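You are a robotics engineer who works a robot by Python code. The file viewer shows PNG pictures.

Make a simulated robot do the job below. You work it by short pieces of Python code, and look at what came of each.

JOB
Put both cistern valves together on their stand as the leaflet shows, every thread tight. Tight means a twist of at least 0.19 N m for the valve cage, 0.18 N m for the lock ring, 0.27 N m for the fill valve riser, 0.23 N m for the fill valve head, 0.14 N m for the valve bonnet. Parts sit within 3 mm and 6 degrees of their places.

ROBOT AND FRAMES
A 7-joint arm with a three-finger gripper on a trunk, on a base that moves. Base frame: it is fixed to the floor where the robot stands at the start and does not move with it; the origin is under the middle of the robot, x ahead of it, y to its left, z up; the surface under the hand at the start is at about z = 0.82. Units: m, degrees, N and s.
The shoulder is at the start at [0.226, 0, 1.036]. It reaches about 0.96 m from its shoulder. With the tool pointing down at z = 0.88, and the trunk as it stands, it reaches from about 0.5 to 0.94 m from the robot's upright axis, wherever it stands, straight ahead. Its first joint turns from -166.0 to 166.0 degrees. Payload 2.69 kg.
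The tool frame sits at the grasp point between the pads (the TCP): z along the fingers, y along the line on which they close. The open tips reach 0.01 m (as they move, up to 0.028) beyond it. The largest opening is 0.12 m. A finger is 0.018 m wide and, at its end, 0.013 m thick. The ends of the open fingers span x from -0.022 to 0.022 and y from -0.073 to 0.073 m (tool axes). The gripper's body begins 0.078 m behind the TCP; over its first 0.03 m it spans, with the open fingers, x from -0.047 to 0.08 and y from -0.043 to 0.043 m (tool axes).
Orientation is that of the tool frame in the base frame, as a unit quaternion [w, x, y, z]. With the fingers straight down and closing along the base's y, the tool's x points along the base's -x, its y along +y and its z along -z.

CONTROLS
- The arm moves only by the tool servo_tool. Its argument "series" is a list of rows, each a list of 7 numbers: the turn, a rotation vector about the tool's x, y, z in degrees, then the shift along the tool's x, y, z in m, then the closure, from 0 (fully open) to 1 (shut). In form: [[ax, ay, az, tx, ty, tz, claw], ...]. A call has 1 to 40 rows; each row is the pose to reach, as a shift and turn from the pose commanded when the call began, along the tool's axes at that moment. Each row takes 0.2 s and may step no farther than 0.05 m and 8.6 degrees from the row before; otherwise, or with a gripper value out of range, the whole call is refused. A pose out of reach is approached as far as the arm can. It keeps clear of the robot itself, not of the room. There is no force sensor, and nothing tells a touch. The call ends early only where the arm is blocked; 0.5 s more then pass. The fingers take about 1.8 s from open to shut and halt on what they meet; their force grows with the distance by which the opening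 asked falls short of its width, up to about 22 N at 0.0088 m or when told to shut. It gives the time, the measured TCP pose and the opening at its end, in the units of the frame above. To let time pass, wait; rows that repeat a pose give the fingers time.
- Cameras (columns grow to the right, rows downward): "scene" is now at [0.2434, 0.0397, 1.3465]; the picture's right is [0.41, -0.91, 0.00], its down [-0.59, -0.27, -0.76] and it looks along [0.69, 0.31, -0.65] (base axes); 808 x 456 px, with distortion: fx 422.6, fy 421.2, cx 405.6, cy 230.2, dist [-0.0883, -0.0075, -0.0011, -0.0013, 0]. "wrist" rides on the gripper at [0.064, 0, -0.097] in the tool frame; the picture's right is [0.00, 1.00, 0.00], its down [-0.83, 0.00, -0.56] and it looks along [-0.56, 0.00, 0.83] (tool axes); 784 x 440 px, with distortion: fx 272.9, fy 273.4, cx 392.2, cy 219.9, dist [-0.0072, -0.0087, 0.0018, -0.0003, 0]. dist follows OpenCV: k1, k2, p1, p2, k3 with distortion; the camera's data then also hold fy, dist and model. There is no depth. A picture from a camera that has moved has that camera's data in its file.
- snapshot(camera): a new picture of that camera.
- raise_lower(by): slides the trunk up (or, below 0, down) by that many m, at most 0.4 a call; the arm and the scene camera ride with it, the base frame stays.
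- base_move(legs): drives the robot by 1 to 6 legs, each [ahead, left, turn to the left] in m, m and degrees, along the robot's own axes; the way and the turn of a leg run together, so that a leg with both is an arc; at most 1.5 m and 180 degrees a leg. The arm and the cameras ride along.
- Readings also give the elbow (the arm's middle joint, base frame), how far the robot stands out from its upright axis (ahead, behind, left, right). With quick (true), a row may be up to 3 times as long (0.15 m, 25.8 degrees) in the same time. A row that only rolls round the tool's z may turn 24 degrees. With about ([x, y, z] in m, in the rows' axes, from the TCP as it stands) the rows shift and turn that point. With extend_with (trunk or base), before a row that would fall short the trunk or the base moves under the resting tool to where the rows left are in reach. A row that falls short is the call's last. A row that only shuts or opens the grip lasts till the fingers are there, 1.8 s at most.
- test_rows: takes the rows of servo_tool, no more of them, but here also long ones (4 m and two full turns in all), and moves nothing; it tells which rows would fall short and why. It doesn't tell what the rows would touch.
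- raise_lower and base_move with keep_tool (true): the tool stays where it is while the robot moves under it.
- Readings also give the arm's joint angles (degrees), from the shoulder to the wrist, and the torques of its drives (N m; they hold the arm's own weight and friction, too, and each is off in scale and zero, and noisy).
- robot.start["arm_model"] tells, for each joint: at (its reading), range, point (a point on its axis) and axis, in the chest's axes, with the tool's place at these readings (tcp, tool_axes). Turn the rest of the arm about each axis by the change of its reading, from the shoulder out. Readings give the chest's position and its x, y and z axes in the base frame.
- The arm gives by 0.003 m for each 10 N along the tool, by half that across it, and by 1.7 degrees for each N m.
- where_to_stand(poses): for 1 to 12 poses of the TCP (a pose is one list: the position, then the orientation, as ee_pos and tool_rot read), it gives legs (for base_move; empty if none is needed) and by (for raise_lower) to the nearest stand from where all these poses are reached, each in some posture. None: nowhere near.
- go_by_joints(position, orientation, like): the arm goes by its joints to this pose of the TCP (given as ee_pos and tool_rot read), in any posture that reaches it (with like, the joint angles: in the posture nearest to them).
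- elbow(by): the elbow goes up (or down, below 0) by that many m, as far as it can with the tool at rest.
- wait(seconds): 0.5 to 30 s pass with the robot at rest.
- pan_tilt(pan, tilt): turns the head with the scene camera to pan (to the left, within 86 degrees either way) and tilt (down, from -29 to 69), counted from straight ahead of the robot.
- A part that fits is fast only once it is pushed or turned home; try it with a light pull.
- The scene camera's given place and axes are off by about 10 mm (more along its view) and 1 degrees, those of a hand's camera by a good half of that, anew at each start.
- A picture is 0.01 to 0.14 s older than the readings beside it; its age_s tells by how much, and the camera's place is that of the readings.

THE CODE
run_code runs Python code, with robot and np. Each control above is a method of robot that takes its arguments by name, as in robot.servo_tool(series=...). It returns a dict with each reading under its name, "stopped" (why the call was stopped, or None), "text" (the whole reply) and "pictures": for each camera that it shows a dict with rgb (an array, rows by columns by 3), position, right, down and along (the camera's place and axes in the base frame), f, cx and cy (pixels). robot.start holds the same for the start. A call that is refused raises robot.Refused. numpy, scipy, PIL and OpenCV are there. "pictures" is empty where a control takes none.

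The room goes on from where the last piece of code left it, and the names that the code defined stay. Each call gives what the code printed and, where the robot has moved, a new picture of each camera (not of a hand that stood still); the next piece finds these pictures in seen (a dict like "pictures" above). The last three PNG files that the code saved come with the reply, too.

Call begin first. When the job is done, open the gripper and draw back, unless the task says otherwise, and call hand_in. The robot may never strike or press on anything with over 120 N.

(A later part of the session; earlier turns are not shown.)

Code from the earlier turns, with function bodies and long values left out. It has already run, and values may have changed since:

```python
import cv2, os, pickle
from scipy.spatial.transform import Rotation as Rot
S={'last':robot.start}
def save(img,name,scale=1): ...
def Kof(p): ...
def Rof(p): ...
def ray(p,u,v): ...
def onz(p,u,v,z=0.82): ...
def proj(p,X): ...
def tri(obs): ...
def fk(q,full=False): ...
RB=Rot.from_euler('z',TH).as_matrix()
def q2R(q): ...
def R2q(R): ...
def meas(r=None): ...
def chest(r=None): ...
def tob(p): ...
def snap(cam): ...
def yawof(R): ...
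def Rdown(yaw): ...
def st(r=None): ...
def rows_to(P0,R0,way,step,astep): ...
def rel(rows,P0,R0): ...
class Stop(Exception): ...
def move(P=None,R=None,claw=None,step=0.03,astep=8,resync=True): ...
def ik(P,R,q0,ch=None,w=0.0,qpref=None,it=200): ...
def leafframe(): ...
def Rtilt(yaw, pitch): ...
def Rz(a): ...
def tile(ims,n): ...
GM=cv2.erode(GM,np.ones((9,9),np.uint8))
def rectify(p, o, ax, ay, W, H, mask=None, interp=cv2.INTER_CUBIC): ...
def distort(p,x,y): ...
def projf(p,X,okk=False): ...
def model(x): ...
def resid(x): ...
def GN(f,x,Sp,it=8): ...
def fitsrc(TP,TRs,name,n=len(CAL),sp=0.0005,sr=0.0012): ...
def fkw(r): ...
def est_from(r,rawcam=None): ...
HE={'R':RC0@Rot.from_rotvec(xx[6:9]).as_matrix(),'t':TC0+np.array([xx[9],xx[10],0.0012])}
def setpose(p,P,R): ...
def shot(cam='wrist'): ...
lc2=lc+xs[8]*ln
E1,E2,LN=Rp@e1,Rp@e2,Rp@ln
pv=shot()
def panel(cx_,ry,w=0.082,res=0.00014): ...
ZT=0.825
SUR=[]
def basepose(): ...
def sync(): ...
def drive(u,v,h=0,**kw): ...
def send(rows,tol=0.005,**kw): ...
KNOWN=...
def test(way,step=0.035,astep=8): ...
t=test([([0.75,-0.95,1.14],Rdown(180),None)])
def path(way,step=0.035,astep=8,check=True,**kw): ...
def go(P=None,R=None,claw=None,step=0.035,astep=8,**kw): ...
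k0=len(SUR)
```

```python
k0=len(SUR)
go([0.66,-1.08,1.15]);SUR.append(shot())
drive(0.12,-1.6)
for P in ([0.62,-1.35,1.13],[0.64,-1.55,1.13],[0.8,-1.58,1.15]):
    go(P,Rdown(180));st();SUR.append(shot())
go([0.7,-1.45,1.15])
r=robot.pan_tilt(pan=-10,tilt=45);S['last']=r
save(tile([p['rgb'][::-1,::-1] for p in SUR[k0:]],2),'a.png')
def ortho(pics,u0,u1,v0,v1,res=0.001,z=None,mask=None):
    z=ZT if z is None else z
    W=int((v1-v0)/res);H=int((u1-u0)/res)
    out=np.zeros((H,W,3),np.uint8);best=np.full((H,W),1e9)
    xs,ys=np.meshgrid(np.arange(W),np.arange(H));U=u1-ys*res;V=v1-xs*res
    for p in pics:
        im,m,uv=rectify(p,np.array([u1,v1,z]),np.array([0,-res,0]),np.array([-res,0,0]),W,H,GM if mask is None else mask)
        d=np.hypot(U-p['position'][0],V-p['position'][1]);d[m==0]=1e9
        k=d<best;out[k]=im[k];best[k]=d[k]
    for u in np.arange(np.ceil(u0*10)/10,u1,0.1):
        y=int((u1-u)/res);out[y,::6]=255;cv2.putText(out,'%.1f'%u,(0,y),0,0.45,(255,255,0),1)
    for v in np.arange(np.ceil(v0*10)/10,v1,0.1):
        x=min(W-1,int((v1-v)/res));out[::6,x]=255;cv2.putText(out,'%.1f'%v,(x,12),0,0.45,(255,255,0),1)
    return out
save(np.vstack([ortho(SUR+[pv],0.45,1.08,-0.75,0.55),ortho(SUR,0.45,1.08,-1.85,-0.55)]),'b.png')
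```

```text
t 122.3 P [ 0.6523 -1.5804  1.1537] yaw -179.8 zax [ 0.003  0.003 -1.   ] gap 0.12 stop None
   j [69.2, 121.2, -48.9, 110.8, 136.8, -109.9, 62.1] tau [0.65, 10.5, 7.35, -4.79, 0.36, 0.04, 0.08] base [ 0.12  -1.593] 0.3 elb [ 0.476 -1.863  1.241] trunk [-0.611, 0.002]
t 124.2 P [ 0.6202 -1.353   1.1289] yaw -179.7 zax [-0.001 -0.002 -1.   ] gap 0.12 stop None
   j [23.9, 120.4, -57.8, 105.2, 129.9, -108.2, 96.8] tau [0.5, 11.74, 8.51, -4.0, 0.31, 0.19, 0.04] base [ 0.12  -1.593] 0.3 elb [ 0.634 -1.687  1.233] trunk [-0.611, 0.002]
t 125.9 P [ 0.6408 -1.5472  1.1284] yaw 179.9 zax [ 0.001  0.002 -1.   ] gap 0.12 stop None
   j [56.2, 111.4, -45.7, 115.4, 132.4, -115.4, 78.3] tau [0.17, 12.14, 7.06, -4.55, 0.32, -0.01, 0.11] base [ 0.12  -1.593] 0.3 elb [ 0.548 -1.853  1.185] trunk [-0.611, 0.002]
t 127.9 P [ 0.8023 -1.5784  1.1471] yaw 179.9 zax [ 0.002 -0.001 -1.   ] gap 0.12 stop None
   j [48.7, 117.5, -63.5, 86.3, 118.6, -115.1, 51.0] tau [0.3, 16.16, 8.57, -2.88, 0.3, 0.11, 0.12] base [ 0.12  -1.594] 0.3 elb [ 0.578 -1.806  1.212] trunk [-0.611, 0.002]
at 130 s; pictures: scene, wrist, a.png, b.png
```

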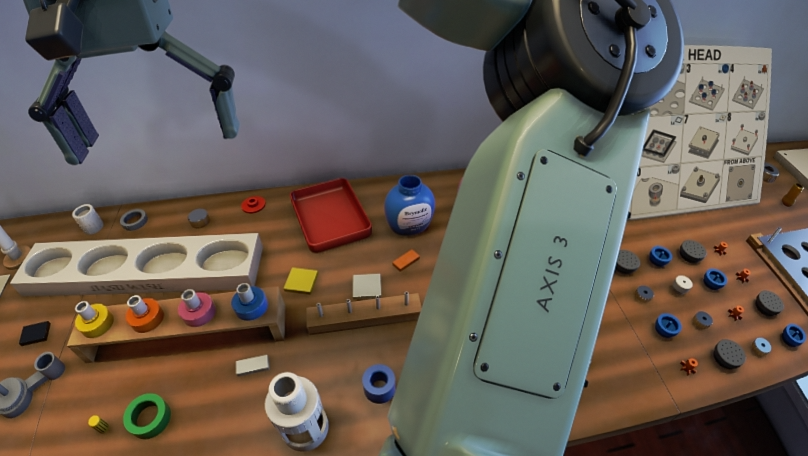

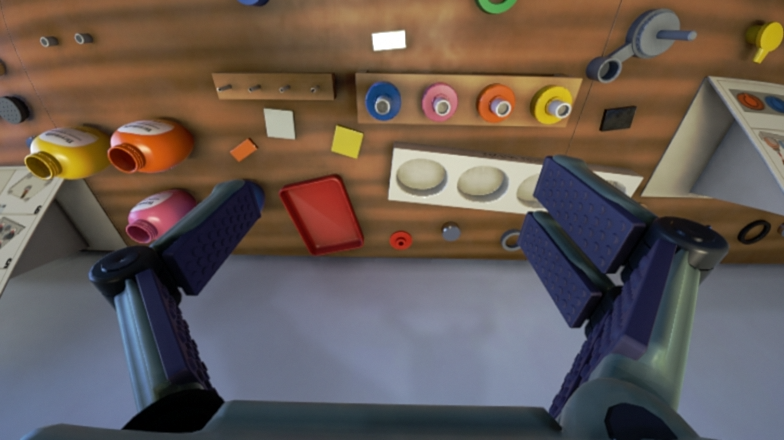

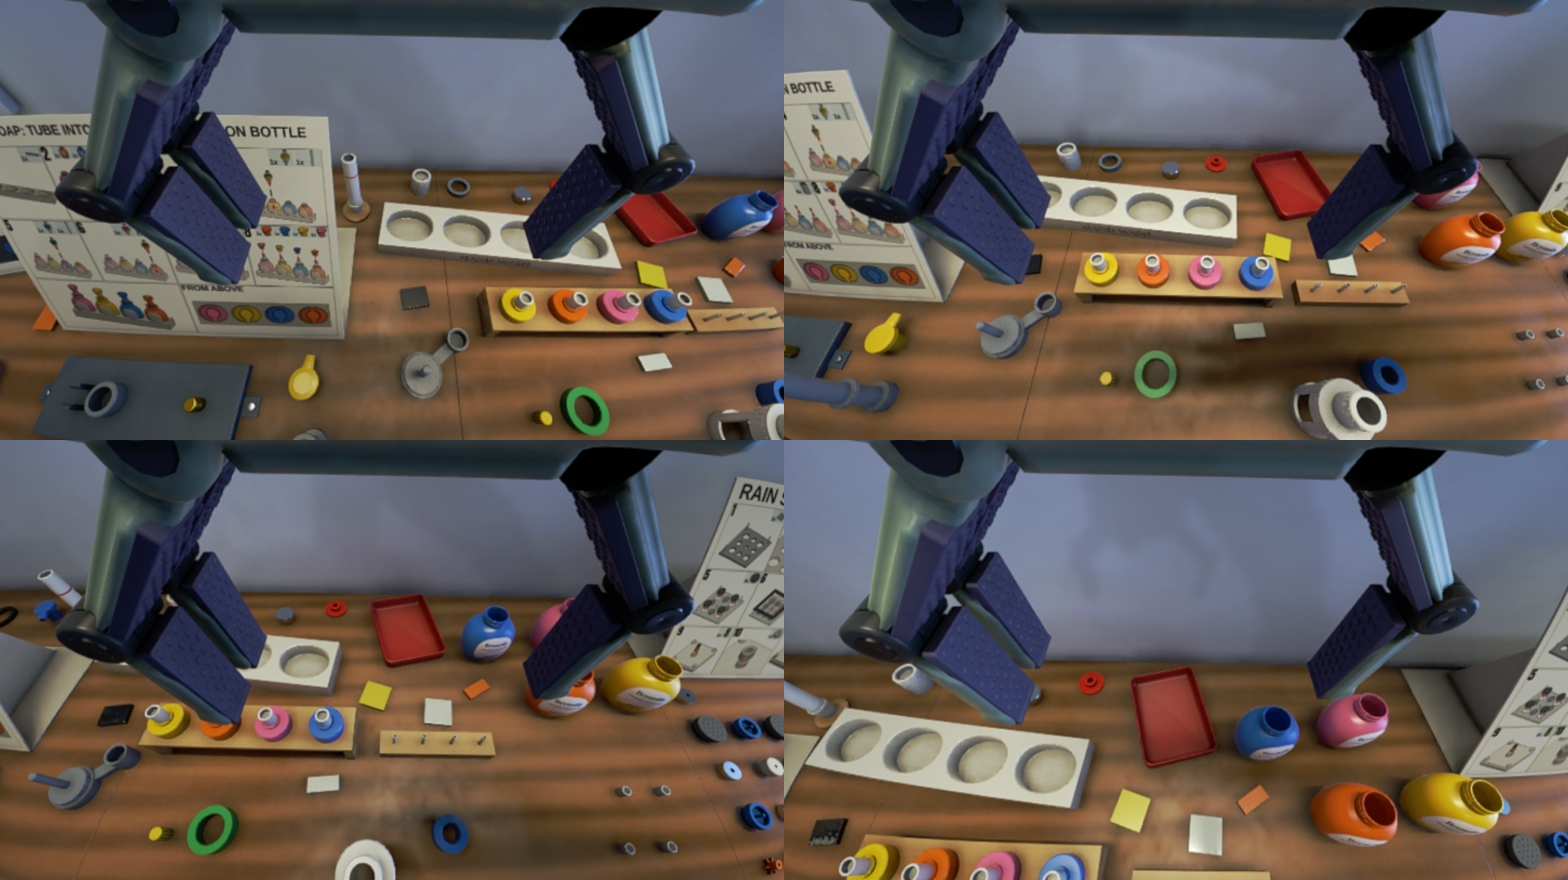

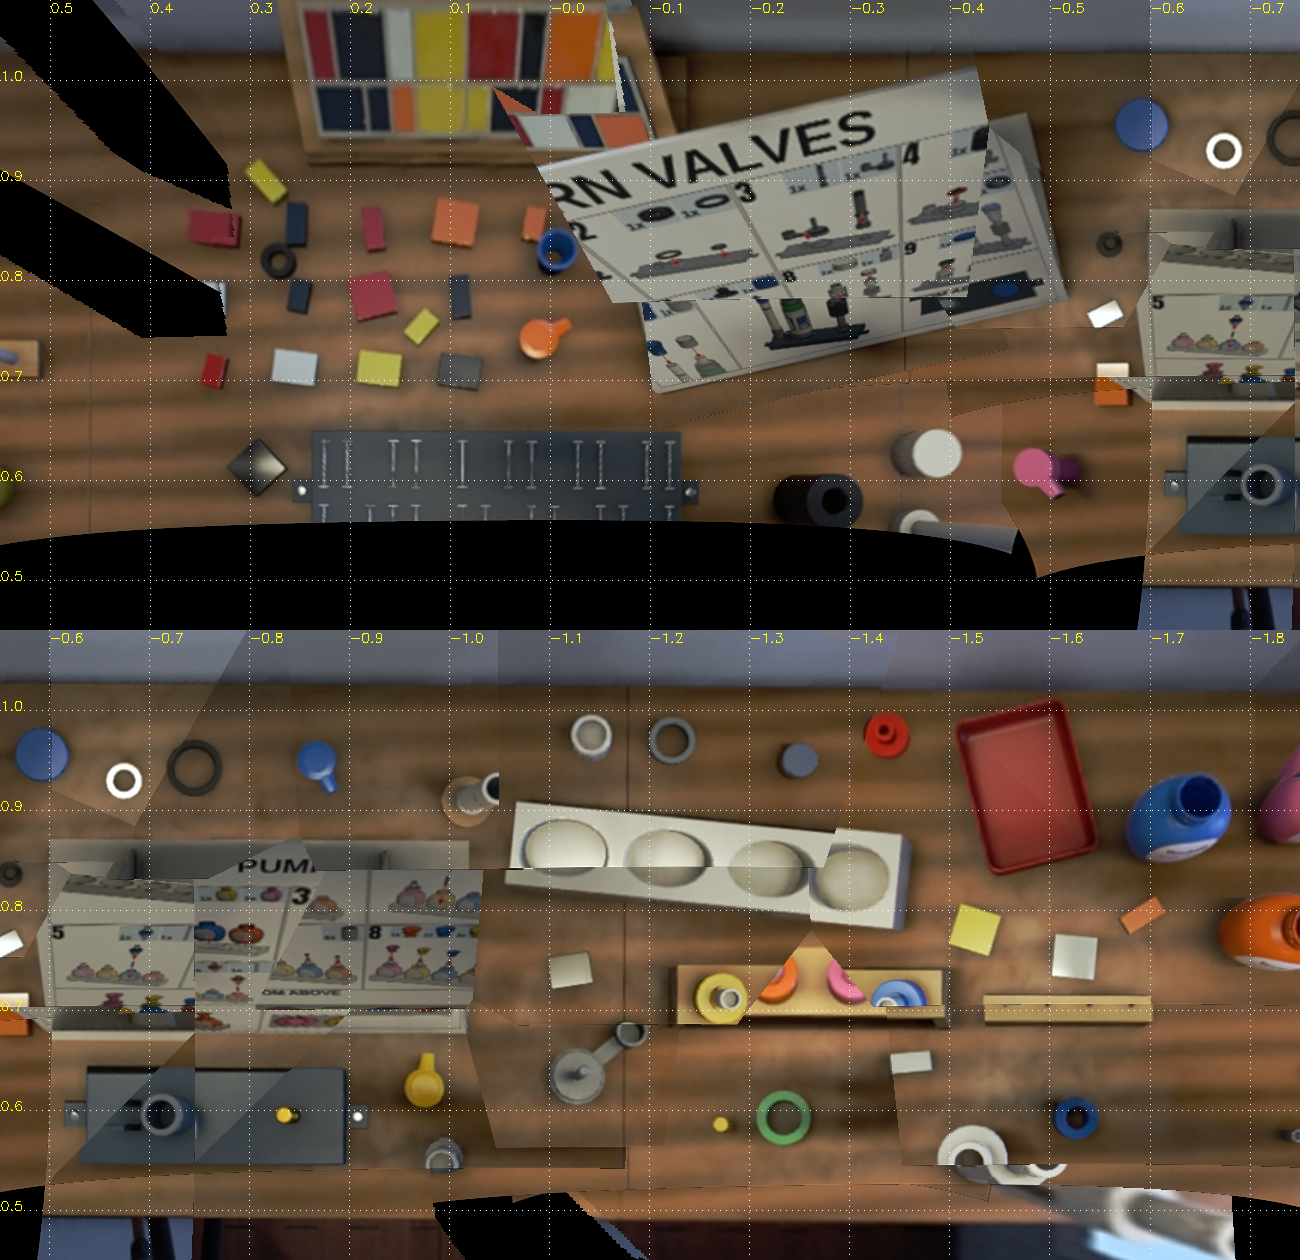

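```python
go([0.68,-1.5,1.10],Rdown(180))
r=robot.pan_tilt(pan=10,tilt=25);S['last']=r
GC=[]
for c in (0,0.2,0.35,0.5,0.6,0.7,0.8,0.9,1.0):
    send([(S['P'],S['R'],c)]);S['last']=robot.wait(seconds=0.5)
    GC.append((c,S['last']['finger_gap'],shot(),shot('scene')));print(c,S['last']['finger_gap'])
save(tile([g[2]['rgb'] for g in GC],3),'a.png',0.66)
save(tile([g[3]['rgb'][60:340,280:530] for g in GC],5),'b.png',1.25)
```

```text
0 0.12
0.2 0.0959
0.35 0.0778
0.5 0.0602
0.6 0.0484
0.7 0.0359
0.8 0.0238
0.9 0.0121
1.0 0.0
at 143 s; pictures: scene, wrist, a.png, b.png
```

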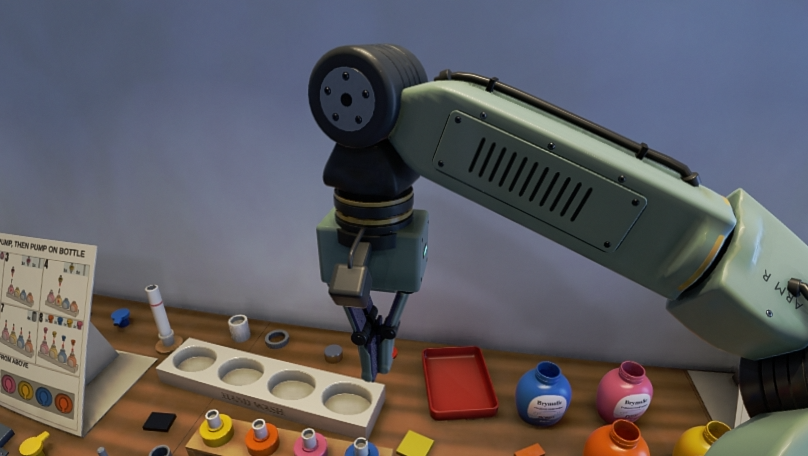

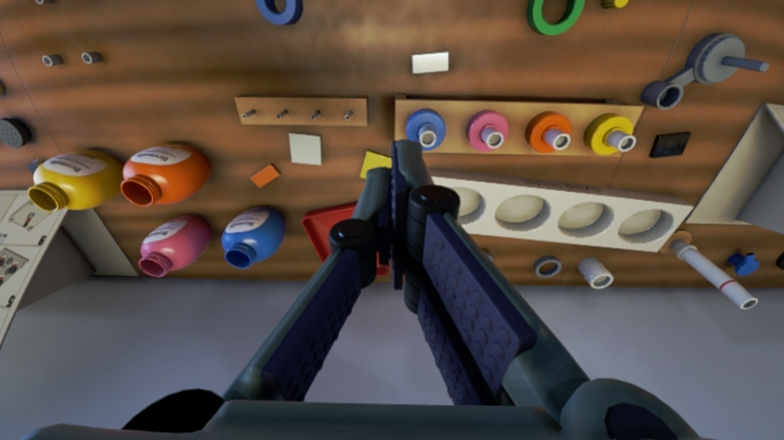

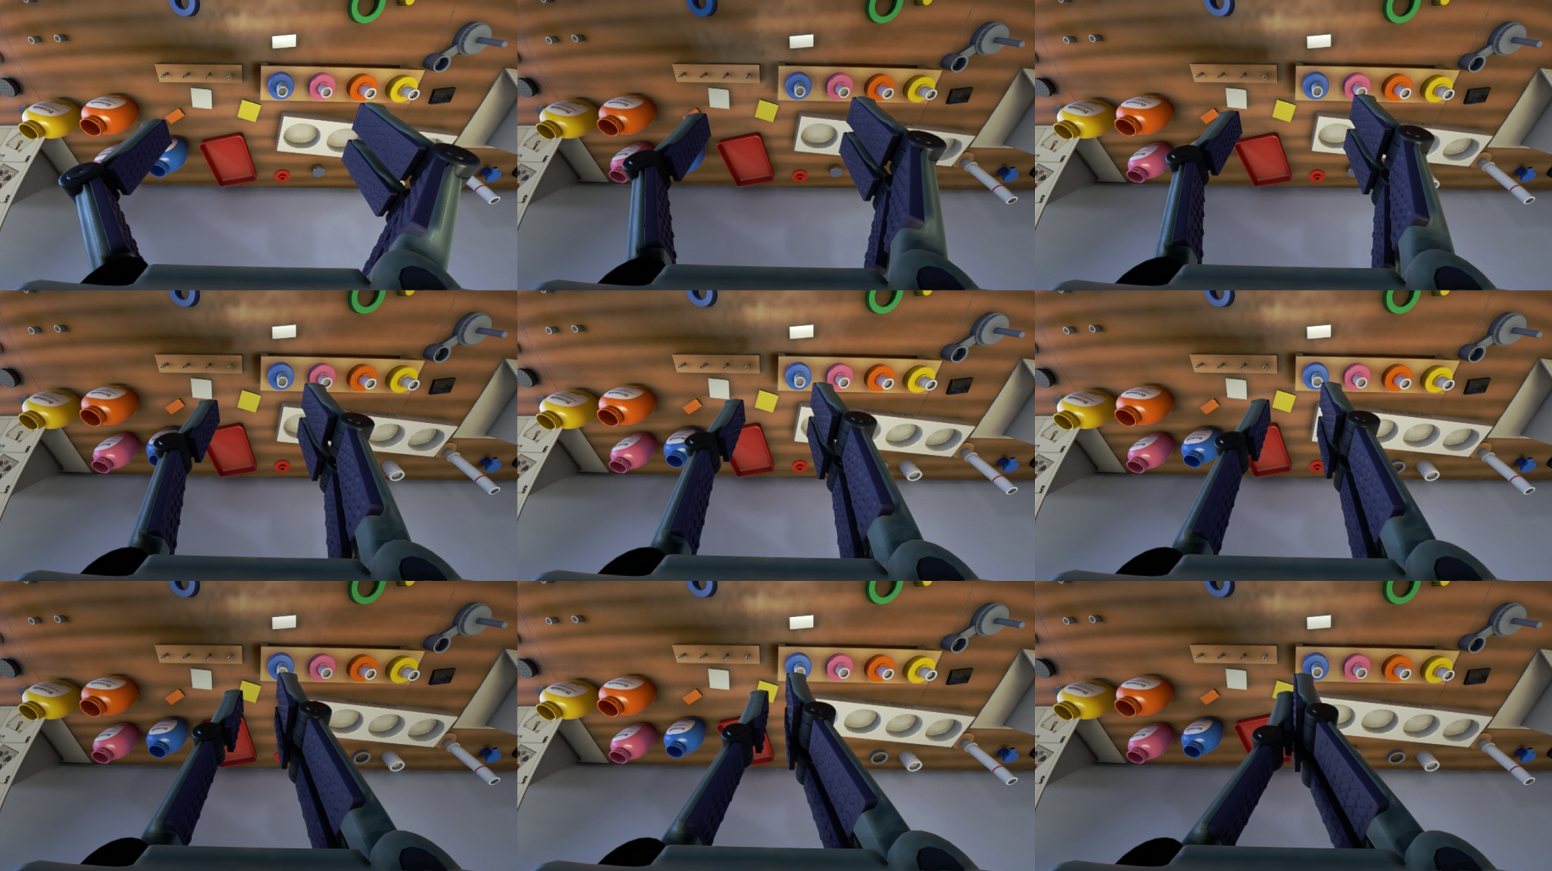

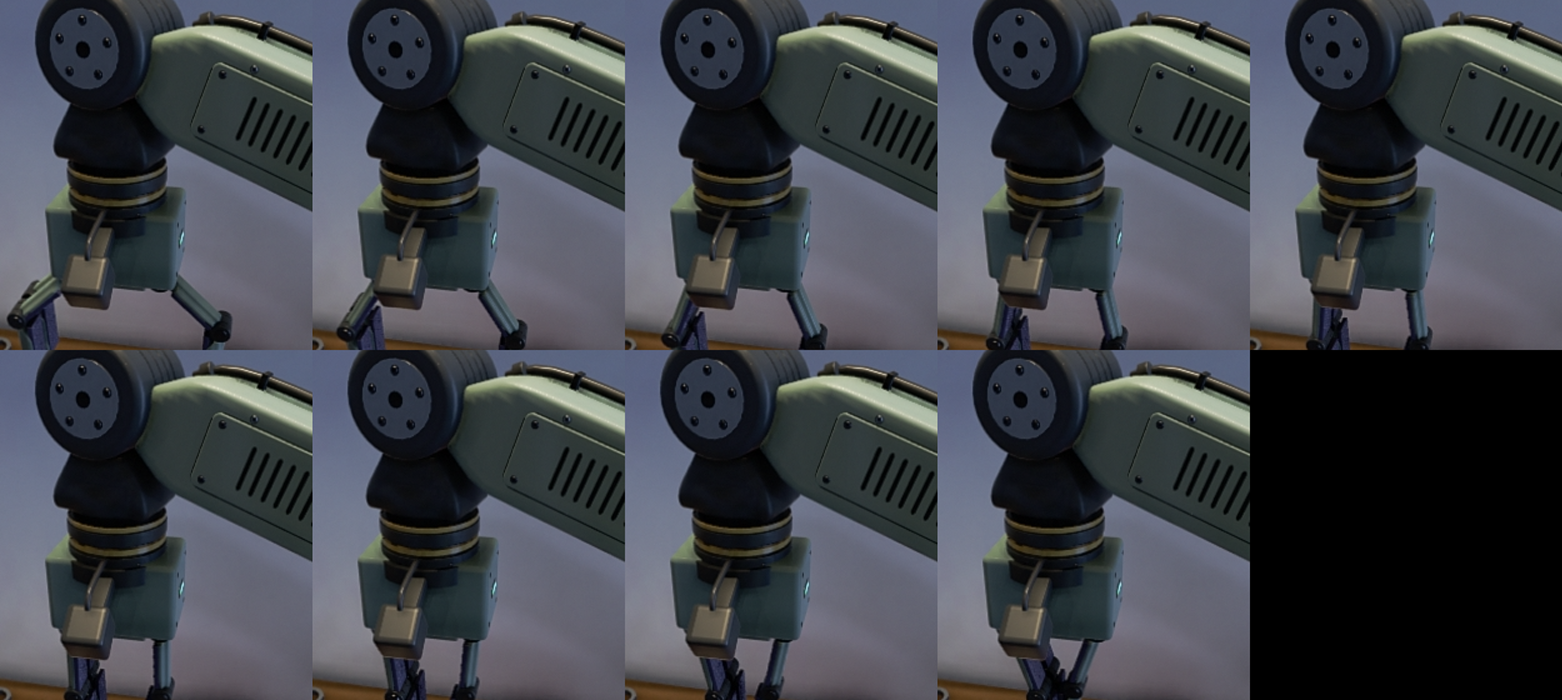

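```python
def crop(p,x0,y0,x1,y1,s=4,gam=0.7,grid=20,marks=None):
    im=p['rgb'] if isinstance(p,dict) else p
    x0,y0,x1,y1=[int(round(a)) for a in (x0,y0,x1,y1)]
    pad=400;im=cv2.copyMakeBorder(im,pad,pad,pad,pad,cv2.BORDER_CONSTANT)[y0+pad:y1+pad,x0+pad:x1+pad]
    im=cv2.resize(im,None,fx=s,fy=s,interpolation=cv2.INTER_CUBIC)
    im=(255*(im/255.)**gam).astype(np.uint8)
    if grid:
        for x in range(-(-x0//grid)*grid,x1,grid):
            X=int((x-x0+.5)*s);cv2.line(im,(X,0),(X,6),(255,255,0),1);cv2.putText(im,str(x),(X+2,14),0,0.38,(255,255,0),1)
            for y in range(-(-y0//grid)*grid,y1,grid): cv2.circle(im,(X,int((y-y0+.5)*s)),1,(255,255,0),-1)
        for y in range(-(-y0//grid)*grid,y1,grid):
            Y=int((y-y0+.5)*s);cv2.putText(im,str(y),(0,Y+4),0,0.38,(255,255,0),1)
    for uv,col in (marks or []):
        for a in np.atleast_2d(uv):
            if np.all(np.abs(a)<5000): cv2.circle(im,(int(round((a[0]-x0+.5)*s-.5)),int(round((a[1]-y0+.5)*s-.5))),1,col,-1)
    return im
def toolcam(p):
    q=dict(p);q['position']=HE['t'];q['right'],q['down'],q['along']=HE['R'].T;return q
TCAM=toolcam(GC[0][2])
def tipz(g):
    L=0.0513;return 0.028-L*(1-np.sqrt(1-((g/2-0.021)/L)**2))
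def padpts(g):
    z=tipz(g);o=[]
    for x,y in ((-.009,-1),(.009,-1),(-.022,1),(-.004,1),(.004,1),(.022,1)):
        o.append([x,y*g/2,z]);o.append([x,y*g/2,z-0.036])
    return np.array(o)
save(np.vstack([crop(GC[i][2],160,130,660,330,3,marks=[(projf(TCAM,padpts(GC[i][1])),(0,255,0))]) for i in (0,3)]),'a.png')
save(np.vstack([crop(GC[i][2],300,130,500,300,4,marks=[(projf(TCAM,padpts(GC[i][1])),(0,255,0))]) for i in (5,7)]),'b.png')
```

```text
at 143 s; pictures: a.png, b.png
```

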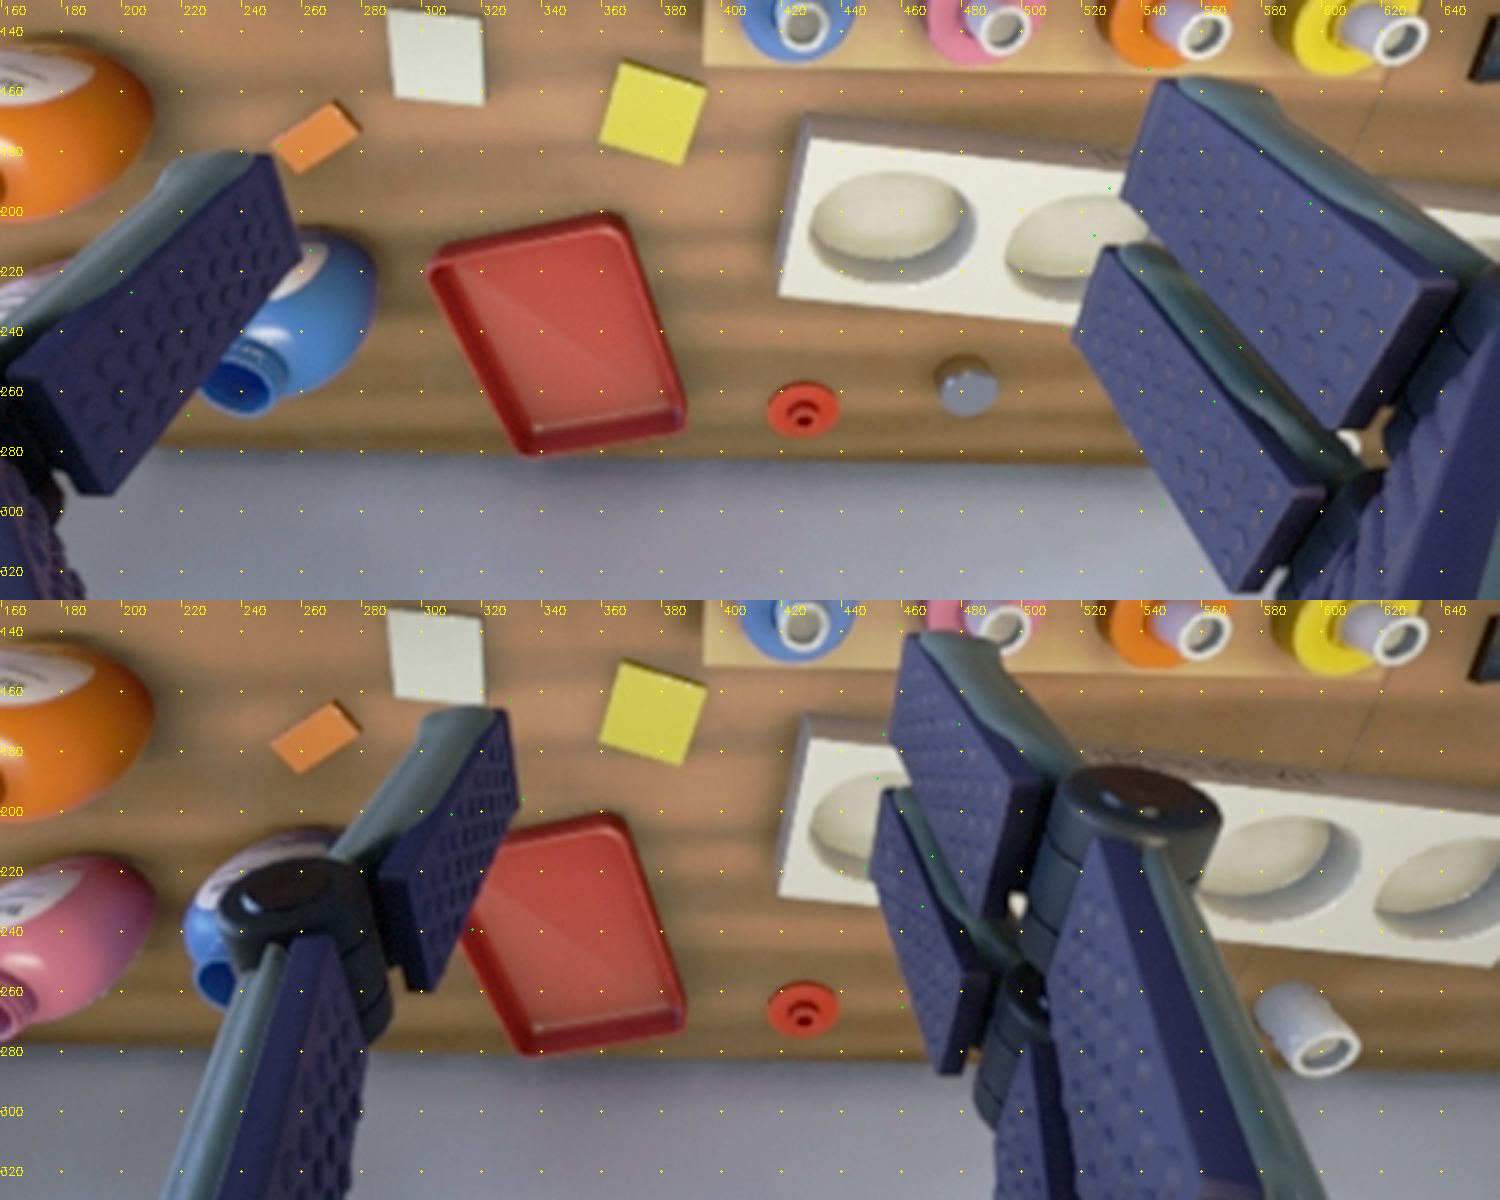

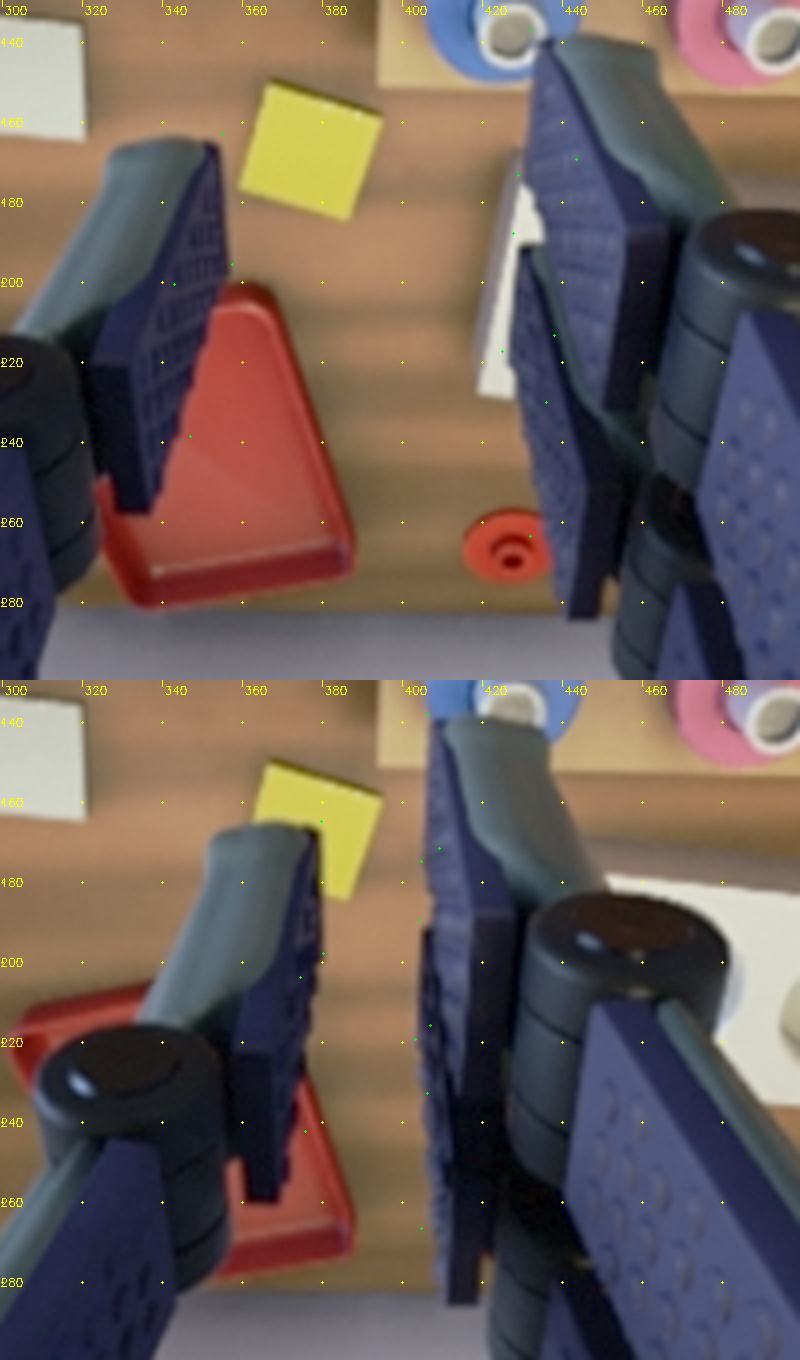

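```python
def fl(p,u,v): return (p,783-u,439-v)
print([ (i,p['eP'].round(2)) for i,p in enumerate(SUR)])
TRs=tri([fl(SUR[8],410,104),fl(SUR[9],1347-784,244),fl(SUR[13],329,117),fl(SUR[14],848-784,70)]);print('soap TR',TRs)
TLs=tri([fl(SUR[0],358,254),fl(SUR[7],485,1203-880),fl(SUR[8],15,103)]);print('soap TL',TLs)
BRs=tri([fl(SUR[8],403,325),fl(SUR[13],345,338),fl(SUR[14],946-784,302)]);print('soap BR',BRs)
BLs=tri([fl(SUR[8],124,320),fl(SUR[13],63,331)]);print('soap BL',BLs)
def armpts(q,ch=None):
    cp,cR=ch or chest();p,R,pts,axs=fk(q,True)
    return cp+cR@p,cR@R,cp+pts@cR.T,axs@cR.T
def overlay_arm(p):
    P,R,pts,axs=armpts(p['r']['joint angles'],chest(p['r']));im=p['rgb'].copy()
    def circ(X,r,col):
        uv,ok=projf(p,X,True)
        if ok[0]: cv2.circle(im,tuple(int(a) for a in uv[0]),int(p['f']*r/((X-p['position'])@p['along'])),col,1)
    circ(pts[3],0.065,(255,0,0));circ(pts[5],0.045,(255,0,0));circ(pts[5]+axs[5]*0.05,0.04,(255,255,0));circ(pts[5]-axs[5]*0.05,0.04,(255,255,0))
    for f in (0,0.33,0.66): circ(pts[4]+(pts[5]-pts[4])*f,0.045,(0,255,0))
    circ(pts[6],0.04,(0,255,255));circ(P,0.003,(255,255,255));circ(P+R@HE['t'],0.003,(255,255,255));circ(P+R@[0.08,0,-0.115],0.015,(255,255,255))
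    return im
send([(S['P'],S['R'],0.5)])
go([0.72,-1.5,1.08],Rdown(90));a=shot('scene')
save(np.vstack([overlay_arm(GC[3][3]),overlay_arm(a)]),'a.png',1.5)
```

```text
[(0, array([ 0.8 , -0.62,  1.16])), (1, array([ 0.88, -0.3 ,  1.16])), (2, array([0.66, 0.1 , 1.16])), (3, array([ 0.95, -0.62,  1.16])), (4, array([ 0.93, -0.75,  1.16])), (5, array([ 0.93, -0.7 ,  1.16])), (6, array([ 0.8 , -0.84,  1.16])), (7, array([ 0.85, -0.54,  1.16])), (8, array([ 0.64, -1.  ,  1.15])), (9, array([ 0.8 , -0.9 ,  1.15])), (10, array([ 0.94, -0.95,  1.15])), (11, array([ 0.94, -1.15,  1.15])), (12, array([ 0.78, -1.15,  1.15])), (13, array([ 0.66, -1.08,  1.15])), (14, array([ 0.62, -1.35,  1.13])), (15, array([ 0.64, -1.55,  1.13])), (16, array([ 0.8 , -1.58,  1.15]))]
soap TR (array([ 0.8294, -1.0181,  1.084 ]), [array([ 0.8, -0.3]), array([-2. ,  0.1]), array([ 0.8, -0.1]), array([-1.1,  0. ])])
soap TL (array([ 0.8291, -0.5979,  1.0859]), [array([1.8, 1.3]), array([-1.9, -1.4]), array([-0.8, -0.5])])
soap BR (array([ 0.6774, -1.0201,  0.8234]), [array([1.1, 0.5]), array([-1.3, -1.1]), array([0.2, 0.6])])
soap BL (array([ 0.6707, -0.6246,  0.8488]), [array([0. , 0.5]), array([-0. , -0.5])])
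at 147 s; pictures: scene, wrist, a.png
```

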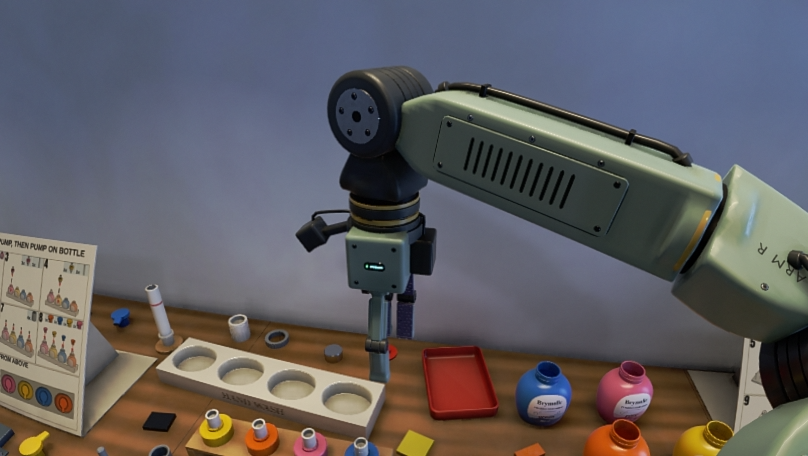

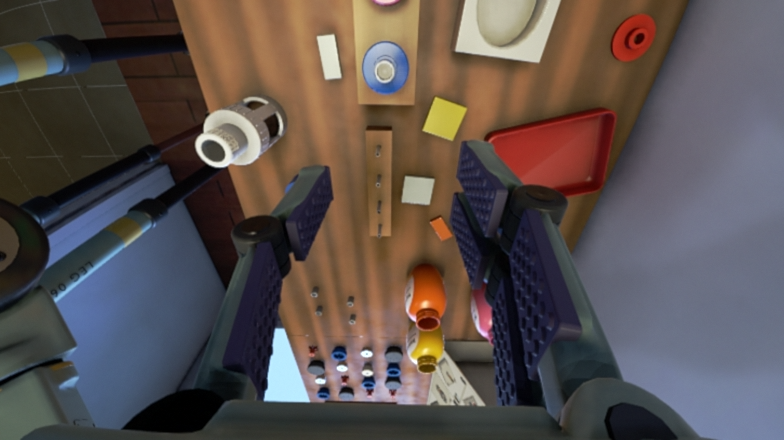

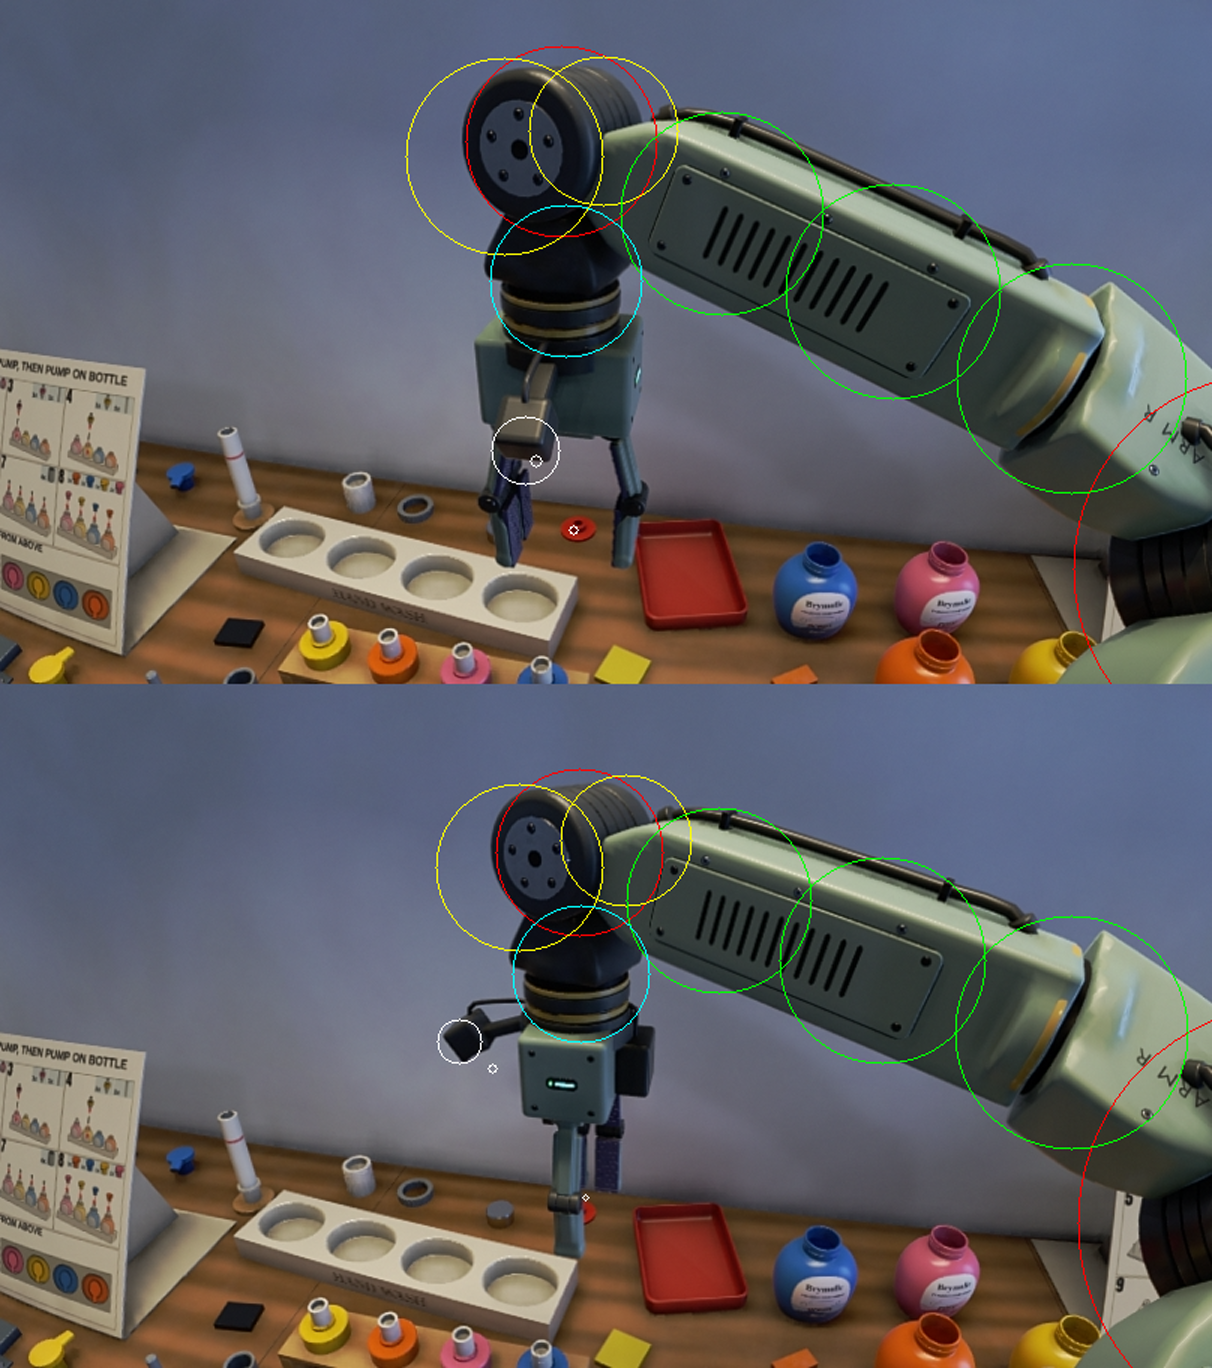

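```python
def gmask(g,dil=5):
    m=np.full((440,784),255,np.uint8);z=tipz(g)
    def hull(P):
        uv=projf(TCAM,np.array(P));cv2.fillConvexPoly(m,cv2.convexHull(np.clip(uv,-2000,2000).astype(np.int32)),0)
    for x0,x1,s in ((-.009,.009,-1),(-.022,-.004,1),(.004,.022,1)):
        hull([[x,s*y,zz] for x in(x0,x1) for y in (g/2,g/2+.014) for zz in (z,z-.052)])
        kn=[[x,s*(g/2+.012)+.009*np.cos(a),z-.056+.009*np.sin(a)] for x in(x0-.002,x1+.002) for a in np.arange(0,6.3,.5)]
        hull(kn);hull(kn+[[x,s*y,-.07] for x in(x0,x1) for y in (.018,.045)])
    m[395:]=0
    return cv2.erode(m,np.ones((dil,dil),np.uint8))
def segdist(X,a,b):
    d=b-a;t=np.clip((X-a)@d/(d@d),0,1);return np.linalg.norm(X-a-t[:,None]*d,axis=1)
def rectdist(X,o,a,b):
    s=np.clip((X-o)@a/(a@a),0,1);t=np.clip((X-o)@b/(b@b),0,1);return np.linalg.norm(X-o-s[:,None]*a-t[:,None]*b,axis=1)
def cyldist(X,u,v,r,z1,z0=0.82):
    dr=np.hypot(X[:,0]-u,X[:,1]-v)-r;dz=np.maximum(X[:,2]-z1,z0-X[:,2])
    return np.where((dr>0)&(dz>0),np.hypot(dr,dz),np.maximum(dr,dz))
def boxdist(X,lo,hi):
    d=np.maximum(np.array(lo)-X,X-np.array(hi));return np.linalg.norm(np.maximum(d,0),axis=1)+np.minimum(d.max(1),0)
RECT={'cist':(lc2-0.198*E1+0.157*E2,0.418*E1,-0.3*E2),'soap':(np.array([0.677,-0.598,0.825]),np.array([0,-0.421,0]),np.array([0.152,0,0.261])),
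      'mosaic':(np.array([0.92,0.25,0.825]),np.array([0,-0.37,0]),np.array([0.07,0,0.13]))}
# support ribs behind the soap leaflet
for k,vv in enumerate((-0.68,-0.935)): RECT['rib%d'%k]=(np.array([0.87,vv,0.825]),np.array([-0.08,0,0.19]),np.array([-0.07,0,-0.03]))
CYL={'riser':(0.553,-0.993,0.018,0.995),'stem':(0.548,-0.365,0.02,0.97),'float':(0.578,-0.255,0.028,0.875),'cage':(0.55,-1.53,0.03,0.965),'pipe':(0.91,-1.018,0.016,0.97),
     'base':(0.633,-1.125,0.03,0.895),'bottleB':(0.885,-1.72,0.05,0.93),'head':(0.973,-1.14,0.019,0.87)}
BOX={'rack':([0.685,-1.5,0.82],[0.745,-1.22,0.9]),'wash':([0.78,-1.46,0.82],[0.91,-1.055,0.85]),'stand':([0.547,-0.895,0.82],[0.643,-0.637,0.84])}
def handsph(g):
    z=tipz(g);o=[]
    for x,s in ((0,-1),(-.013,1),(.013,1)):
        for zz in (z-.009,z-.025,z-.04): o.append([x,s*(g/2+.0065),zz,.009])
        o.append([x,s*(g/2+.012),z-.056,.012]);o.append([x,s*((g/2+.012)+.033)/2,(z-.056-.078)/2,.011])
    for x in(-.012,.012):
        for y in(-.028,0,.028):
            for zz in(-.094,-.125): o.append([x,y,zz,.018])
    o+= [[-.033,0,-.095,.016],[-.033,0,-.12,.016],[.078,0,-.112,.018],[.05,0,-.122,.015]]
    return np.array(o)
def spheres(q,g,ch=None):
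    P,R,pts,axs=armpts(q,ch);h=handsph(g)
    X=list(P+h[:,:3]@R.T);r=list(h[:,3]);n=['fing']*15+['hand']*(len(h)-15)
    def add(a,rr,nm): X.append(a);r.append(rr);n.append(nm)
    add(pts[6],.04,'wrist');add((pts[6]+pts[5])/2,.04,'wrist');add(pts[5]+axs[5]*.015,.036,'wrist');add(pts[5]-axs[5]*.015,.036,'wrist')
    for f in np.linspace(0,1,10): add(pts[5]+(pts[4]-pts[5])*f,.038+.012*f,'fore')
    add((pts[4]+pts[3])/2,.056,'elbow');add(pts[3],.065,'elbow')
    for f in np.linspace(.15,.8,6): add(pts[3]+(pts[1]-pts[3])*f,.06,'upper')
    return np.array(X),np.array(r),n
def clear(q=None,g=None,ch=None,skip=(),n=3):
    q=S['last']['joint angles'] if q is None else q;g=S['last']['finger_gap'] if g is None else g
    X,r,nm=spheres(q,g,ch);D={'wall':1.025-X[:,0]}
    for k,v in RECT.items():D[k]=rectdist(X,*v)
    for k,v in CYL.items():D[k]=cyldist(X,*v)
    for k,v in BOX.items():D[k]=boxdist(X,*v)
    o=sorted([(round(float((d-r).min()),3),k,nm[(d-r).argmin()]) for k,d in D.items() if k not in skip])
    return o[:n]
def chest_at(u,v,h=0,z=1.036): return np.array([u,v,z])+Rz(h)@[0.1265,0,0],Rz(h)
def sim(way,g=None,skip=(),q=None,ch=None,P0=None,R0=None,verbose=True):
    q=S['last']['joint angles'] if q is None else q;worst={};emax=0
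    for P,R,c in rows_to(S['P'] if P0 is None else P0,S['R'] if R0 is None else R0,way,0.02,10):
        q,e=ik(P,R,q,ch,it=30);emax=max(emax,e)
        for d,k,nm in clear(q,0.12*(1-c) if g is None else g,ch,skip):
            if k not in worst or d<worst[k][0]: worst[k]=(d,k,nm)
    w=sorted(worst.values())[:3]
    if verbose: print('sim',w,'q',q.round(0),'err',round(emax,4))
    return w,q,emax
im=GC[3][2]['rgb'].copy();im[gmask(0.06)==0]//=3;im2=GC[7][2]['rgb'].copy();im2[gmask(0.012)==0]//=3;save(np.vstack([im,im2]),'a.png')
go([0.68,-1.45,1.13],Rdown(180),claw=0)
drive(0.04,-0.95)
sim([([0.6,-0.85,1.0],Rdown(180),None),([0.6,-0.78,0.92],Rdown(180),None)])
```

```text
t 155.3 P [ 0.6092 -0.8254  1.1297] yaw 178.4 zax [-0.001  0.004 -1.   ] gap 0.1201 stop None
   j [36.4, 112.6, -53.1, 105.7, 125.4, -115.2, 85.6] tau [0.28, 13.19, 8.52, -3.04, 0.39, 0.11, 0.06] base [ 0.05  -0.956] -1.2 elb [ 0.548 -1.141  1.193] trunk [-0.611, 0.002]
sim [(0.062, 'riser', 'upper'), (0.07, 'stand', 'fing'), (0.094, 'soap', 'fing')] q [ 33.  98. -74. 125. 106. -99.  93.] err 0.0
at 155 s; pictures: scene, wrist, a.png
```

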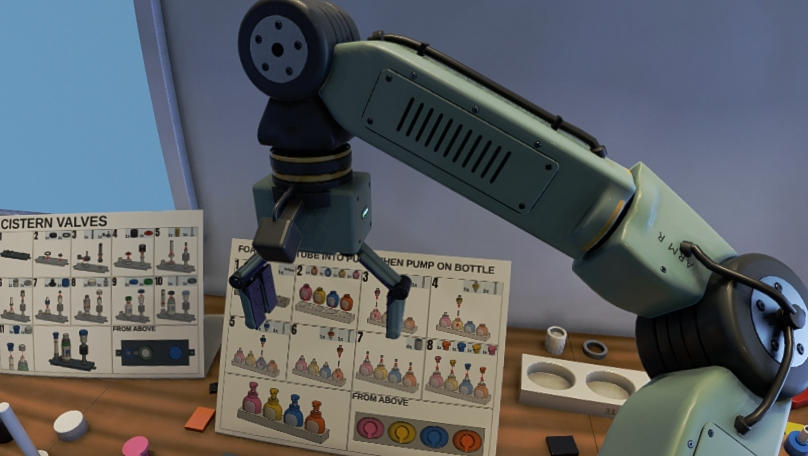

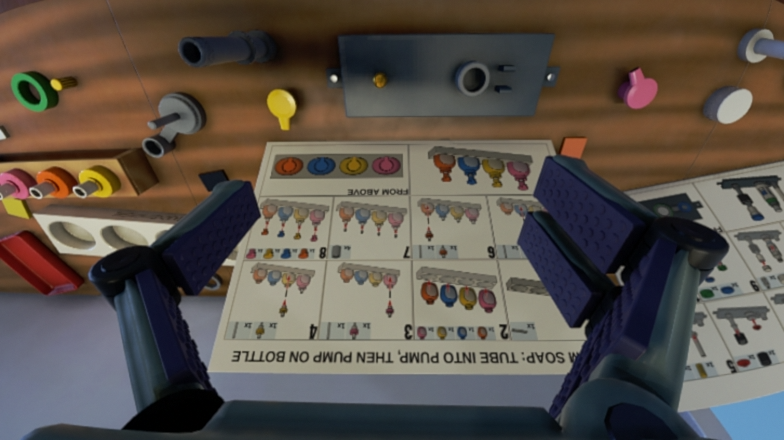

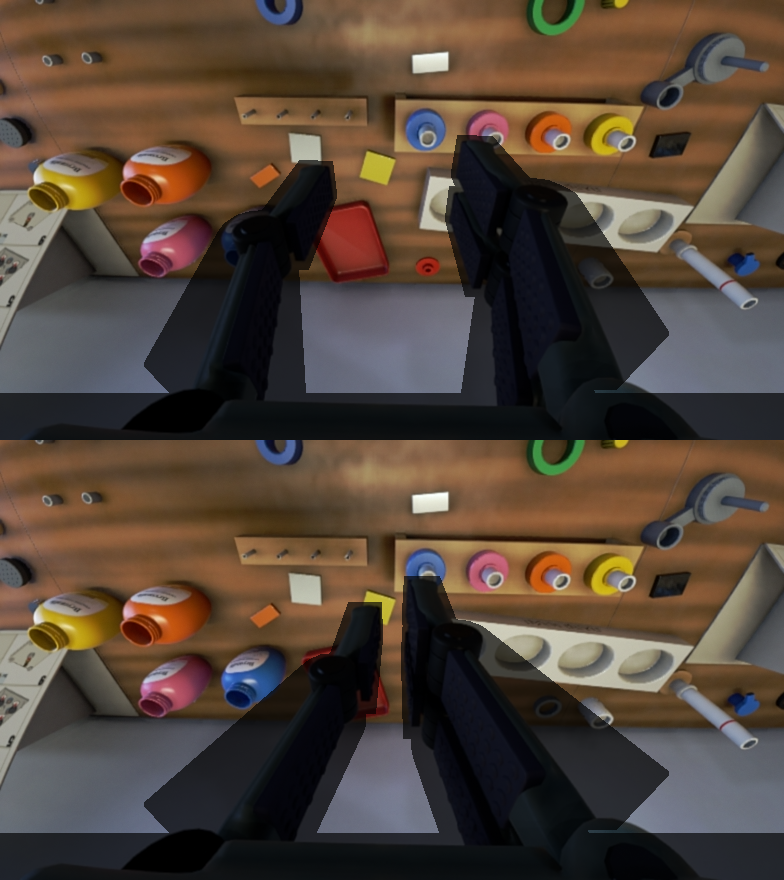

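```python
def safe(way,mind=0.015,skip=(),g=None,**kw):
    w,q,e=sim(way,g,skip,verbose=False)
    if w[0][0]<mind or e>0.004: print('UNSAFE',w,q.round(0),e);raise Stop('unsafe')
    return path(way,**kw)
def sgo(P=None,R=None,claw=None,**kw): return safe([(P,R,claw)],**kw)
VN=[];VS=[]
sgo([0.596,-0.845,0.96],Rdown(180),0.25)
for P,y in (([0.596,-0.845,0.90],180),([0.596,-0.845,0.90],240),([0.596,-0.845,0.90],125),([0.62,-0.845,0.93],180)):
    sgo(P,Rdown(y));VN.append(shot())
for P,y in (([0.596,-0.72,0.91],180),([0.596,-0.72,0.91],240),([0.596,-0.72,0.91],125),([0.62,-0.72,0.93],180)):
    sgo(P,Rdown(y));VS.append(shot())
st();print(clear())
save(tile([crop(p,290,50,490,230,2) for p in VN+VS],4),'a.png')
```

```text
t 174.0 P [ 0.6204 -0.7209  0.9307] yaw 180.0 zax [-0.004  0.001 -1.   ] gap 0.0894 stop None
   j [23.7, 102.5, -77.2, 115.4, 107.1, -95.9, 92.9] tau [0.77, 14.84, 10.21, -2.16, 0.33, 0.05, 0.12] base [ 0.05  -0.956] -1.2 elb [ 0.606 -1.082  1.117] trunk [-0.611, 0.002]
[(0.05, 'riser', 'upper'), (0.067, 'stand', 'fing'), (0.07, 'rib0', 'hand')]
at 174 s; pictures: scene, wrist, a.png
```

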